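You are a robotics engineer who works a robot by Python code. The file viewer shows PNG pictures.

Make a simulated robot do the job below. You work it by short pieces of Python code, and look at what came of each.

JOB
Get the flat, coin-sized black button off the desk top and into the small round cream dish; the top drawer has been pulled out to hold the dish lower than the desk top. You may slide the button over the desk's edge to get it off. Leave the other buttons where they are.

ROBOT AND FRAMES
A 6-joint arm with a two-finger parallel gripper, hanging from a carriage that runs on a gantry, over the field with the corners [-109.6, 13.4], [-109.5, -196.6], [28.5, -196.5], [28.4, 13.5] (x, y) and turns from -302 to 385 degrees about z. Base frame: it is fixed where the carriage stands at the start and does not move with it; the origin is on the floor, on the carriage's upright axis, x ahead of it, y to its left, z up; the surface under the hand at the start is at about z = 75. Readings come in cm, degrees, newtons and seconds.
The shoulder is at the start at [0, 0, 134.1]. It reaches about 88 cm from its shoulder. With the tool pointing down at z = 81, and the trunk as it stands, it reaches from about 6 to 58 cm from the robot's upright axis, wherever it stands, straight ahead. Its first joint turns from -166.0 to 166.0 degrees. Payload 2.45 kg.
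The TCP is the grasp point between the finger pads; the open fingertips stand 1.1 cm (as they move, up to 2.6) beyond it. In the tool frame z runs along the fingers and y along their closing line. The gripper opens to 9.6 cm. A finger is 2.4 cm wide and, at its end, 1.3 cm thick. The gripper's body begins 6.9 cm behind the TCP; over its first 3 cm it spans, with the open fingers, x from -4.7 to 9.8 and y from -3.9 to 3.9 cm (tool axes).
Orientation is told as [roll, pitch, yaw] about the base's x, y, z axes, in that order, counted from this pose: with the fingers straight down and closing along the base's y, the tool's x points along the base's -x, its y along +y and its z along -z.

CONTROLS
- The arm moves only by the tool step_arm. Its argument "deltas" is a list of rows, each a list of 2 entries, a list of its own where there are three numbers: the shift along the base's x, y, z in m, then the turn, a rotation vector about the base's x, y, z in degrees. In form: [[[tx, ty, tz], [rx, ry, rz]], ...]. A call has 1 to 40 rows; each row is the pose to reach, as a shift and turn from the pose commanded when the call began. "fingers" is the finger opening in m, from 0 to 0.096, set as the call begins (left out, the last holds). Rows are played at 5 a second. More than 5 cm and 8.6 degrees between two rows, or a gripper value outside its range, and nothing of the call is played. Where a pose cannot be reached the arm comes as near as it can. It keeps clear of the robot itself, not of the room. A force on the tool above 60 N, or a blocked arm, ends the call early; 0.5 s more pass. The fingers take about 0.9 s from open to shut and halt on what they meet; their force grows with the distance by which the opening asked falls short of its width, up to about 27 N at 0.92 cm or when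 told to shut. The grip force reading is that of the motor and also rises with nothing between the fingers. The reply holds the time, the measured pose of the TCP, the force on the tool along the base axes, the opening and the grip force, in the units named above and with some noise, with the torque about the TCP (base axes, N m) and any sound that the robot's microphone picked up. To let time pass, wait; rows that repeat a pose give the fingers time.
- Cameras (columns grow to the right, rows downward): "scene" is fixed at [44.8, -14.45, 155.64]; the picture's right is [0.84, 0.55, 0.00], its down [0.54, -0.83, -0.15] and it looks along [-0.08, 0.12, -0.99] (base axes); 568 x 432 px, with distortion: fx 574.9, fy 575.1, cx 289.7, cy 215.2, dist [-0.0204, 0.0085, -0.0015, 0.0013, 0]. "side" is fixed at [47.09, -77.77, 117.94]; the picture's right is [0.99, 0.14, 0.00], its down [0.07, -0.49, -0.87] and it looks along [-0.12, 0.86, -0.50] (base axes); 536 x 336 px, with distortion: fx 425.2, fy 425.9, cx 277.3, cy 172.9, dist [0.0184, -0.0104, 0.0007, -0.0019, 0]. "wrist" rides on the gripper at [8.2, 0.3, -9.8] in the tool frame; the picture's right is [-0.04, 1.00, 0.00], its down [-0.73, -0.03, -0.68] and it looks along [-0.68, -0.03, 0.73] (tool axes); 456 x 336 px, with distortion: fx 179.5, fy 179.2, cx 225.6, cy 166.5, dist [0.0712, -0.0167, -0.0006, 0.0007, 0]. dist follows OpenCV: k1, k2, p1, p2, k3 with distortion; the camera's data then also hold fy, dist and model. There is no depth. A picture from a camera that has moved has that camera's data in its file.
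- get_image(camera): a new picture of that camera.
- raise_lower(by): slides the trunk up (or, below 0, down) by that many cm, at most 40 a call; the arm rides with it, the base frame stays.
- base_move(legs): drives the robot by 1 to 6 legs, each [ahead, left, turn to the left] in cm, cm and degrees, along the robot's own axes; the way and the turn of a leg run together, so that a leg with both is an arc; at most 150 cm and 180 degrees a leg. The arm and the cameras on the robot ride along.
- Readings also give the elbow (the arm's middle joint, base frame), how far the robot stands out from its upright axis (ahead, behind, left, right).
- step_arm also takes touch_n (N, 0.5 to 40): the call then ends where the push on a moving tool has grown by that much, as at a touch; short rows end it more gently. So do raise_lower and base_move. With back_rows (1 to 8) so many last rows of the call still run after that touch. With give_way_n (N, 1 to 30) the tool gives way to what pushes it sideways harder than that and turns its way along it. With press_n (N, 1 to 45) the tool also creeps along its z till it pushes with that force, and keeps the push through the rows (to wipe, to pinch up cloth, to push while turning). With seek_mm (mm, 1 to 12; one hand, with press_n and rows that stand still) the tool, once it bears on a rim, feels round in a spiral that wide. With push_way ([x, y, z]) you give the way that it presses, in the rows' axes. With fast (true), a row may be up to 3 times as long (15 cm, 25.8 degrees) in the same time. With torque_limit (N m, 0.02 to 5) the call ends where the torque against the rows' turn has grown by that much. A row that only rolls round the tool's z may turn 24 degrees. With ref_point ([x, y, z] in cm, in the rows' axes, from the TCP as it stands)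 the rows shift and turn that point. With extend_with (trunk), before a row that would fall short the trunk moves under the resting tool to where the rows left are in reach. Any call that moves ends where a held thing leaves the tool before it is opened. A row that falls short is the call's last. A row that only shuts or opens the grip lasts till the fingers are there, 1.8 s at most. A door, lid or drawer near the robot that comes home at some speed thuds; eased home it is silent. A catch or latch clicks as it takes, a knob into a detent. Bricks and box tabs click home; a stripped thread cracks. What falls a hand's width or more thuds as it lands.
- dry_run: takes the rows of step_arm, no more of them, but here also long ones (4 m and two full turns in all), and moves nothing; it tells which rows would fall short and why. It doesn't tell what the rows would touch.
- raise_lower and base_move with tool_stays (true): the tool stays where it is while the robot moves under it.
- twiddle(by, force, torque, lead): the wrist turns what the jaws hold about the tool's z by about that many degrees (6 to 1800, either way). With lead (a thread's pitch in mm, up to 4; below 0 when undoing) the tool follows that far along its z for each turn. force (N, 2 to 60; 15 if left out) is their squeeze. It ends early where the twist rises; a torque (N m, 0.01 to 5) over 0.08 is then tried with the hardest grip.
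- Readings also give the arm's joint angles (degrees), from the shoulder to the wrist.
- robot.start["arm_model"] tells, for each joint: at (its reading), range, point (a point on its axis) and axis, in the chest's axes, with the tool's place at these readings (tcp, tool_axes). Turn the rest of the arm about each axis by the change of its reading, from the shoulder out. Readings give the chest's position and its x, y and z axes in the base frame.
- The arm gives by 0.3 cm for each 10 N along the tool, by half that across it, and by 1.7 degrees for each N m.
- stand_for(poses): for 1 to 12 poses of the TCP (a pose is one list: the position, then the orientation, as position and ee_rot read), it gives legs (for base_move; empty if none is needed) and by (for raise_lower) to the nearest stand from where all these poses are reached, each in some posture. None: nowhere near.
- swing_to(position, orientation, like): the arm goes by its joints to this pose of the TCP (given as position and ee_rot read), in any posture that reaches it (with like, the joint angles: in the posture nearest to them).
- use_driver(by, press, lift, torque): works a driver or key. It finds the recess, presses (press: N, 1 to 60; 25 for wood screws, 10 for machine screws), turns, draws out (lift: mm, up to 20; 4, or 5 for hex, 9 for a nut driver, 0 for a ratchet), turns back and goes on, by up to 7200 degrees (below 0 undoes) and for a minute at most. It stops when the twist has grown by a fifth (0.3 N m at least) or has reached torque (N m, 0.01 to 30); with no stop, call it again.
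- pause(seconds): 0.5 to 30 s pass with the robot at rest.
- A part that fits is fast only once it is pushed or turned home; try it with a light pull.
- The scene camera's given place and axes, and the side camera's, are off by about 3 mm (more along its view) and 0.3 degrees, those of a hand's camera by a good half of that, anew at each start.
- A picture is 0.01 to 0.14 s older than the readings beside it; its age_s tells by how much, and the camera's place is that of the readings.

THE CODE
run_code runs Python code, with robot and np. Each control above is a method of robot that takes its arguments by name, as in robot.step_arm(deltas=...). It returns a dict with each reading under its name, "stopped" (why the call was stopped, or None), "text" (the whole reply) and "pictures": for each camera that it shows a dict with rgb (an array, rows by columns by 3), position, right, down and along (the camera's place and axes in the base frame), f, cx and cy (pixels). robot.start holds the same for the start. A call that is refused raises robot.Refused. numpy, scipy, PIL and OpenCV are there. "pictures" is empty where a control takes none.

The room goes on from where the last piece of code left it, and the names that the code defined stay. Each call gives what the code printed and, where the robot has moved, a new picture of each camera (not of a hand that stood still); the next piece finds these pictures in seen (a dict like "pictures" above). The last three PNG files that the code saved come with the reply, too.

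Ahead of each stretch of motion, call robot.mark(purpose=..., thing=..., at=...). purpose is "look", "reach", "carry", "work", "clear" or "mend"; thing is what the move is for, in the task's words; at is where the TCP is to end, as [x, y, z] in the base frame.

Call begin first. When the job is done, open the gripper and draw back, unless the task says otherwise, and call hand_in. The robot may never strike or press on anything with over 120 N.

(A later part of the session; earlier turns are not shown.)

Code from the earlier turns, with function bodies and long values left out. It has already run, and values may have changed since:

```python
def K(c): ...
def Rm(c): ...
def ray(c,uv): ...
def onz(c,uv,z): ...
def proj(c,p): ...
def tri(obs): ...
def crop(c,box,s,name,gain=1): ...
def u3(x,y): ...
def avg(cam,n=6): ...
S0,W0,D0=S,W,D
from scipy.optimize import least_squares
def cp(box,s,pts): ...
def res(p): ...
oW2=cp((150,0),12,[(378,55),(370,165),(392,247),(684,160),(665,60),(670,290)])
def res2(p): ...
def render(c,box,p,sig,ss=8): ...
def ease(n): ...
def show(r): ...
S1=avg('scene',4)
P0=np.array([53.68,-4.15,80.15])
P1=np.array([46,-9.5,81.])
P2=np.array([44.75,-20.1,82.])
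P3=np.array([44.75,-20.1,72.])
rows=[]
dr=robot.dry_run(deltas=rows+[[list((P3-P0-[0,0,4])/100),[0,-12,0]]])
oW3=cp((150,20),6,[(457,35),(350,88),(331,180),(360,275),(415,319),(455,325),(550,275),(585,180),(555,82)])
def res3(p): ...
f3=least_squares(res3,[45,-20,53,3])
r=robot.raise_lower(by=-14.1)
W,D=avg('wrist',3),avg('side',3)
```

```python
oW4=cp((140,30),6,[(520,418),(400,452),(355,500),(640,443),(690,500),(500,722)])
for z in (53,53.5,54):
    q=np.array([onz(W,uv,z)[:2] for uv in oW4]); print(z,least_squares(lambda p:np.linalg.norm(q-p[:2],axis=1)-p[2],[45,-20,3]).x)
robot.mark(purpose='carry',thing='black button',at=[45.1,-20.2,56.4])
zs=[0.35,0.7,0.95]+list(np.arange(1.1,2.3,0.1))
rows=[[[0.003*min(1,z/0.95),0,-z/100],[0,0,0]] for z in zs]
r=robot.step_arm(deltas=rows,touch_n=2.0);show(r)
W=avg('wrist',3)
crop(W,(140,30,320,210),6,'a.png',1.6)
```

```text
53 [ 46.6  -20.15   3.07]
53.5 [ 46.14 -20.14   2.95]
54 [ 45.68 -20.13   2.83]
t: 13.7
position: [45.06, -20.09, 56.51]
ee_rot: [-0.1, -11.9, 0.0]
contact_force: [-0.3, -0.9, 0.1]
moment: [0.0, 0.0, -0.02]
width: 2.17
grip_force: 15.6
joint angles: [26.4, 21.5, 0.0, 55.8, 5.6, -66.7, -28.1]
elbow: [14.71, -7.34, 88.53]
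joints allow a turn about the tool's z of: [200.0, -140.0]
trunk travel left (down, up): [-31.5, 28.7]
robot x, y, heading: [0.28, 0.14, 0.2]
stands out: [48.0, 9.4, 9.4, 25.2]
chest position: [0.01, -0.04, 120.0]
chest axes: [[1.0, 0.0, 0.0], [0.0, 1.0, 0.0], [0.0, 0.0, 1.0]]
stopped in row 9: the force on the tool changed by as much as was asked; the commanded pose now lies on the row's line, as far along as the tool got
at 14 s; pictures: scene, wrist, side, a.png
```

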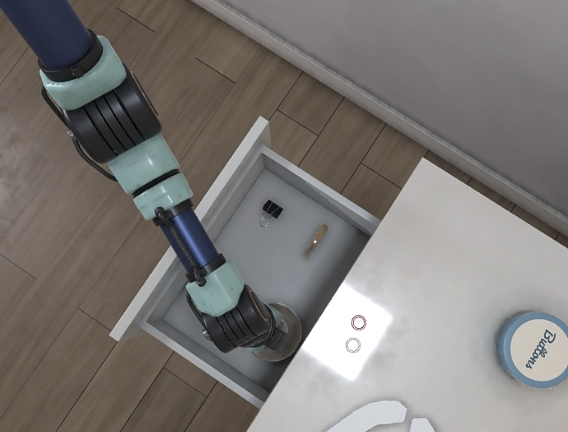

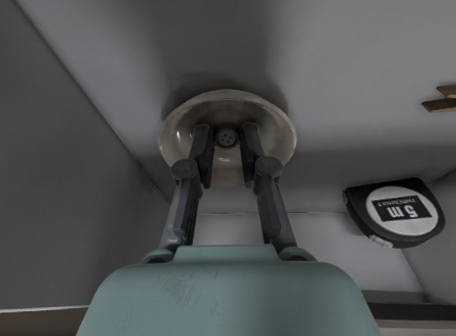

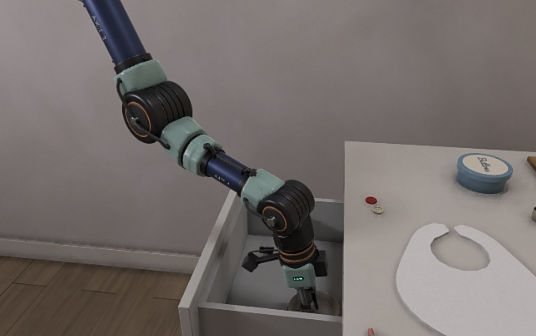

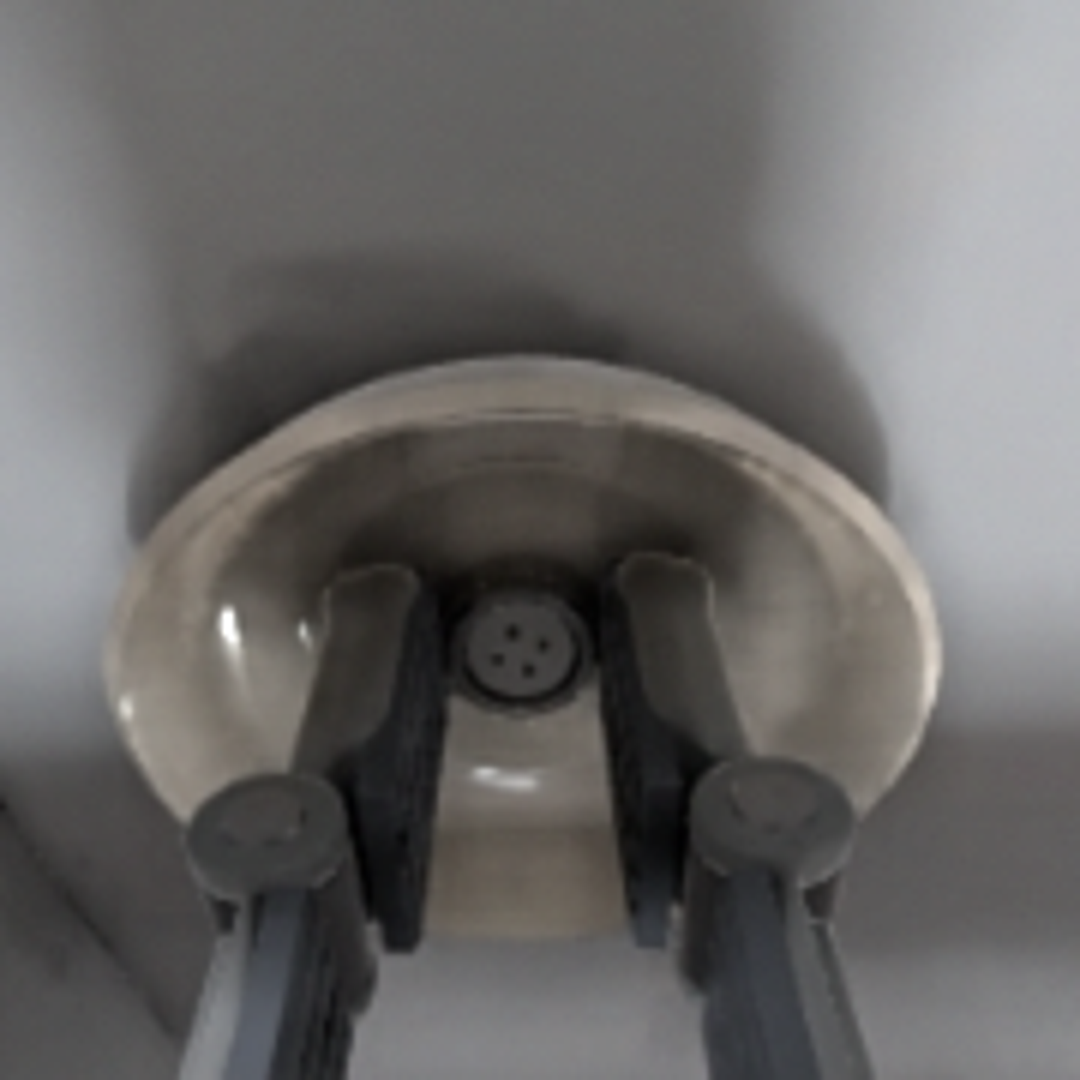

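```python
print(robot.dry_run(deltas=[[[-0.012,0,0.11],[0,0,0]],[[-0.035,0.01,0.26],[0,0,0]]])['text'])
robot.mark(purpose='clear',thing='black button',at=[43.9,-20.1,67.5])
rows=[[[0,0,0],[0,0,0]],[[0,0,0.0003],[0,0,0]]]+[[[-0.012*s*s,0,0.11*s],[0,0,0]] for s in ease(7)]
r=robot.step_arm(deltas=rows,fingers=0.028);show(r)
W=avg('wrist',2);crop(W,(140,0,320,180),6,'a.png',1.4)
if r['stopped'] is None and r['grip_force']<3:
    rows=[[[-0.023*s,0.01*s,0.15*s],[0,0,0]] for s in ease(7)]
    dr=robot.dry_run(deltas=rows);print(dr['text'])
    if 'every row is in reach' in dr['text']:
        robot.mark(purpose='clear',thing='black button',at=[41.6,-19.1,82.5])
        r=robot.step_arm(deltas=rows,fingers=0.096);show(r)
        W=avg('wrist',2);crop(W,(140,0,320,180),6,'b.png',1.4)
        S=avg('scene',2);crop(S,(220,260,400,400),6,'c.png',1.1)
```

```text
would fall short: row 2 (row 2: joint 5 at its end (1 is at the shoulder); short by 1.3 cm and 0.0 degrees; the last pose is in reach with the trunk moved by 5.0 cm; with extend_with the robot looks for a place from which the rows are in reach)
t: 16.1
position: [43.68, -20.1, 67.58]
ee_rot: [-0.2, -12.0, 0.0]
contact_force: [0.1, 0.3, -0.3]
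moment: [0.02, -0.03, 0.03]
width: 2.8
grip_force: 0.1
joint angles: [27.1, 16.5, 0.0, 84.2, 5.3, -90.0, -26.6]
elbow: [12.02, -6.08, 87.15]
joints allow a turn about the tool's z of: [190.0, -140.0]
trunk travel left (down, up): [-31.5, 28.7]
robot x, y, heading: [0.28, 0.14, 0.2]
stands out: [46.8, 9.4, 9.4, 25.2]
chest position: [0.01, -0.04, 120.0]
chest axes: [[1.0, 0.0, 0.0], [0.0, 1.0, 0.0], [0.0, 0.0, 1.0]]
would fall short: row 6, 7 (row 6: joint 5 at its end (1 is at the shoulder); short by 0.5 cm and 0.0 degrees; the last pose is in reach with the trunk moved by 5.0 cm; with extend_with the robot looks for a place from which the rows are in reach)
at 16 s; pictures: scene, wrist, side, a.png
```

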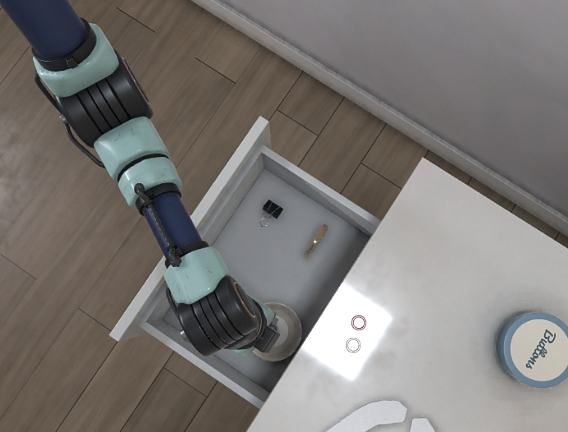

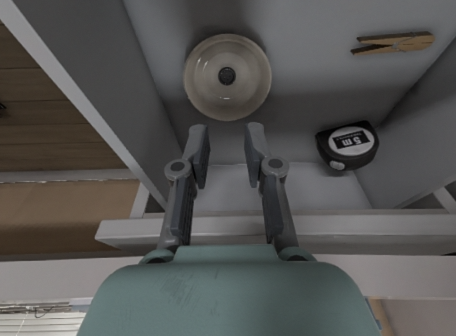

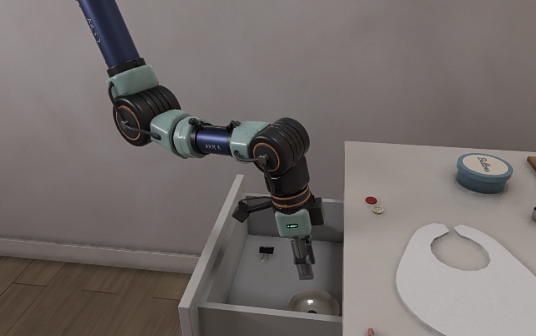

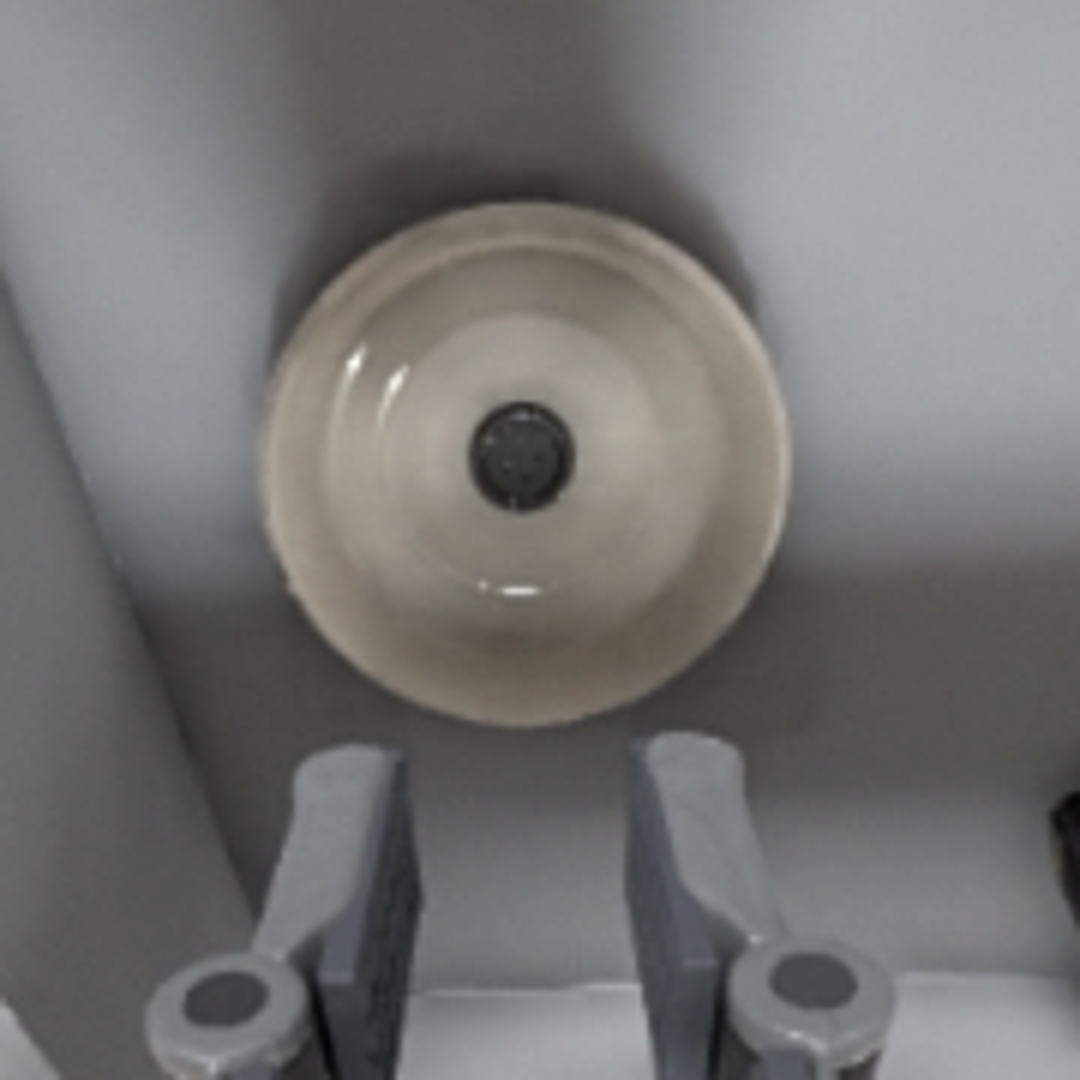

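```python
rows=[[[-0.02*s,0,0.13*s],[0,0,0]] for s in ease(7)]
dr=robot.dry_run(deltas=rows);print(dr['text'])
if 'every row is in reach' in dr['text']:
    robot.mark(purpose='clear',thing='black button',at=[41.7,-20.1,80.6])
    r=robot.step_arm(deltas=rows,fingers=0.096);show(r)
    W=avg('wrist',2);crop(W,(170,0,290,100),8,'b.png',1.3)
    S=avg('scene',2);crop(S,(220,260,400,400),6,'c.png',1.0)
```

```text
every row is in reach
t: 17.9
position: [41.75, -20.01, 80.44]
ee_rot: [0.0, -12.0, -0.1]
contact_force: [-1.2, 0.0, 0.8]
moment: [0.01, 0.0, -0.03]
width: 9.57
grip_force: 0.1
joint angles: [28.4, 19.3, 0.0, 105.3, 6.2, -113.8, -25.3]
elbow: [13.34, -7.21, 88.11]
joints allow a turn about the tool's z of: [190.0, -140.0]
trunk travel left (down, up): [-31.5, 28.7]
robot x, y, heading: [0.28, 0.14, 0.2]
stands out: [44.7, 9.4, 9.4, 27.0]
chest position: [0.01, -0.04, 120.0]
chest axes: [[1.0, 0.0, 0.0], [0.0, 1.0, 0.0], [0.0, 0.0, 1.0]]
at 18 s; pictures: scene, wrist, side, b.png, c.png
```

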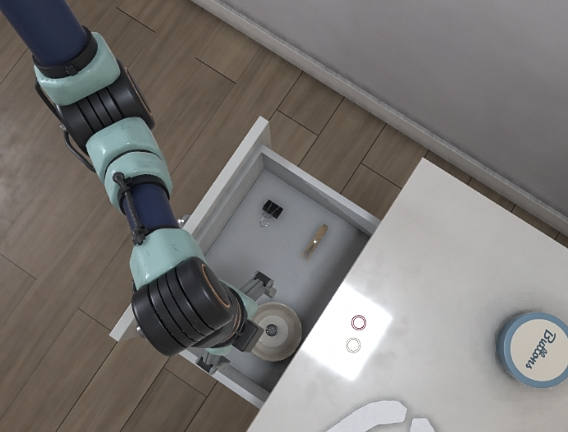

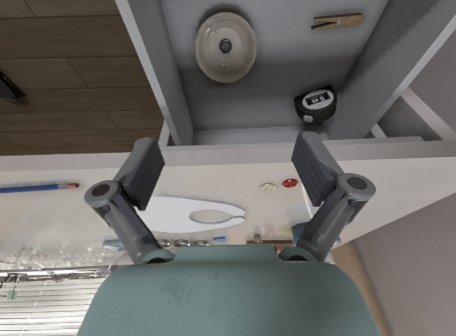

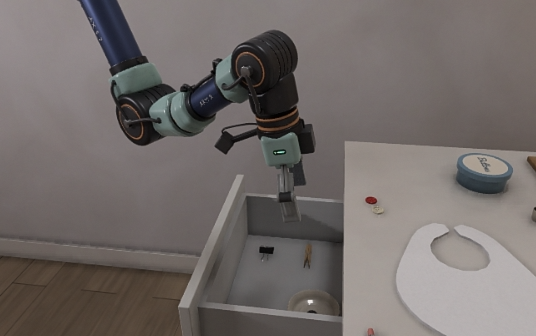

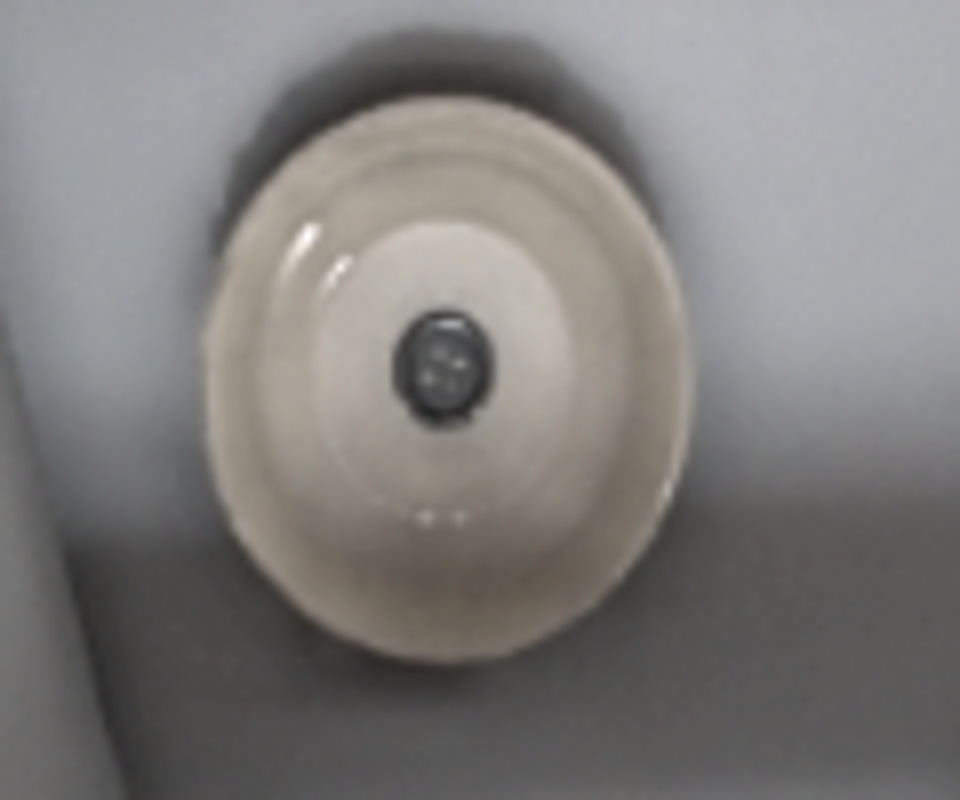

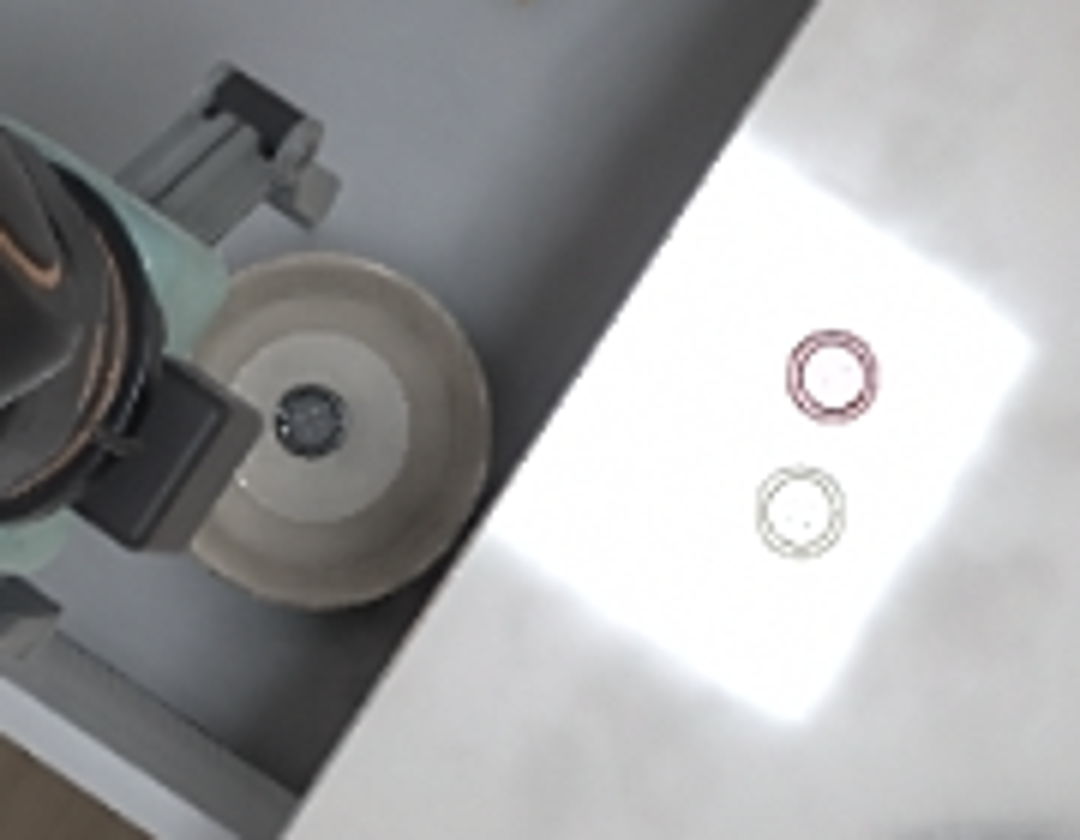

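Request:
hand_in()

```text
Handed in.
```

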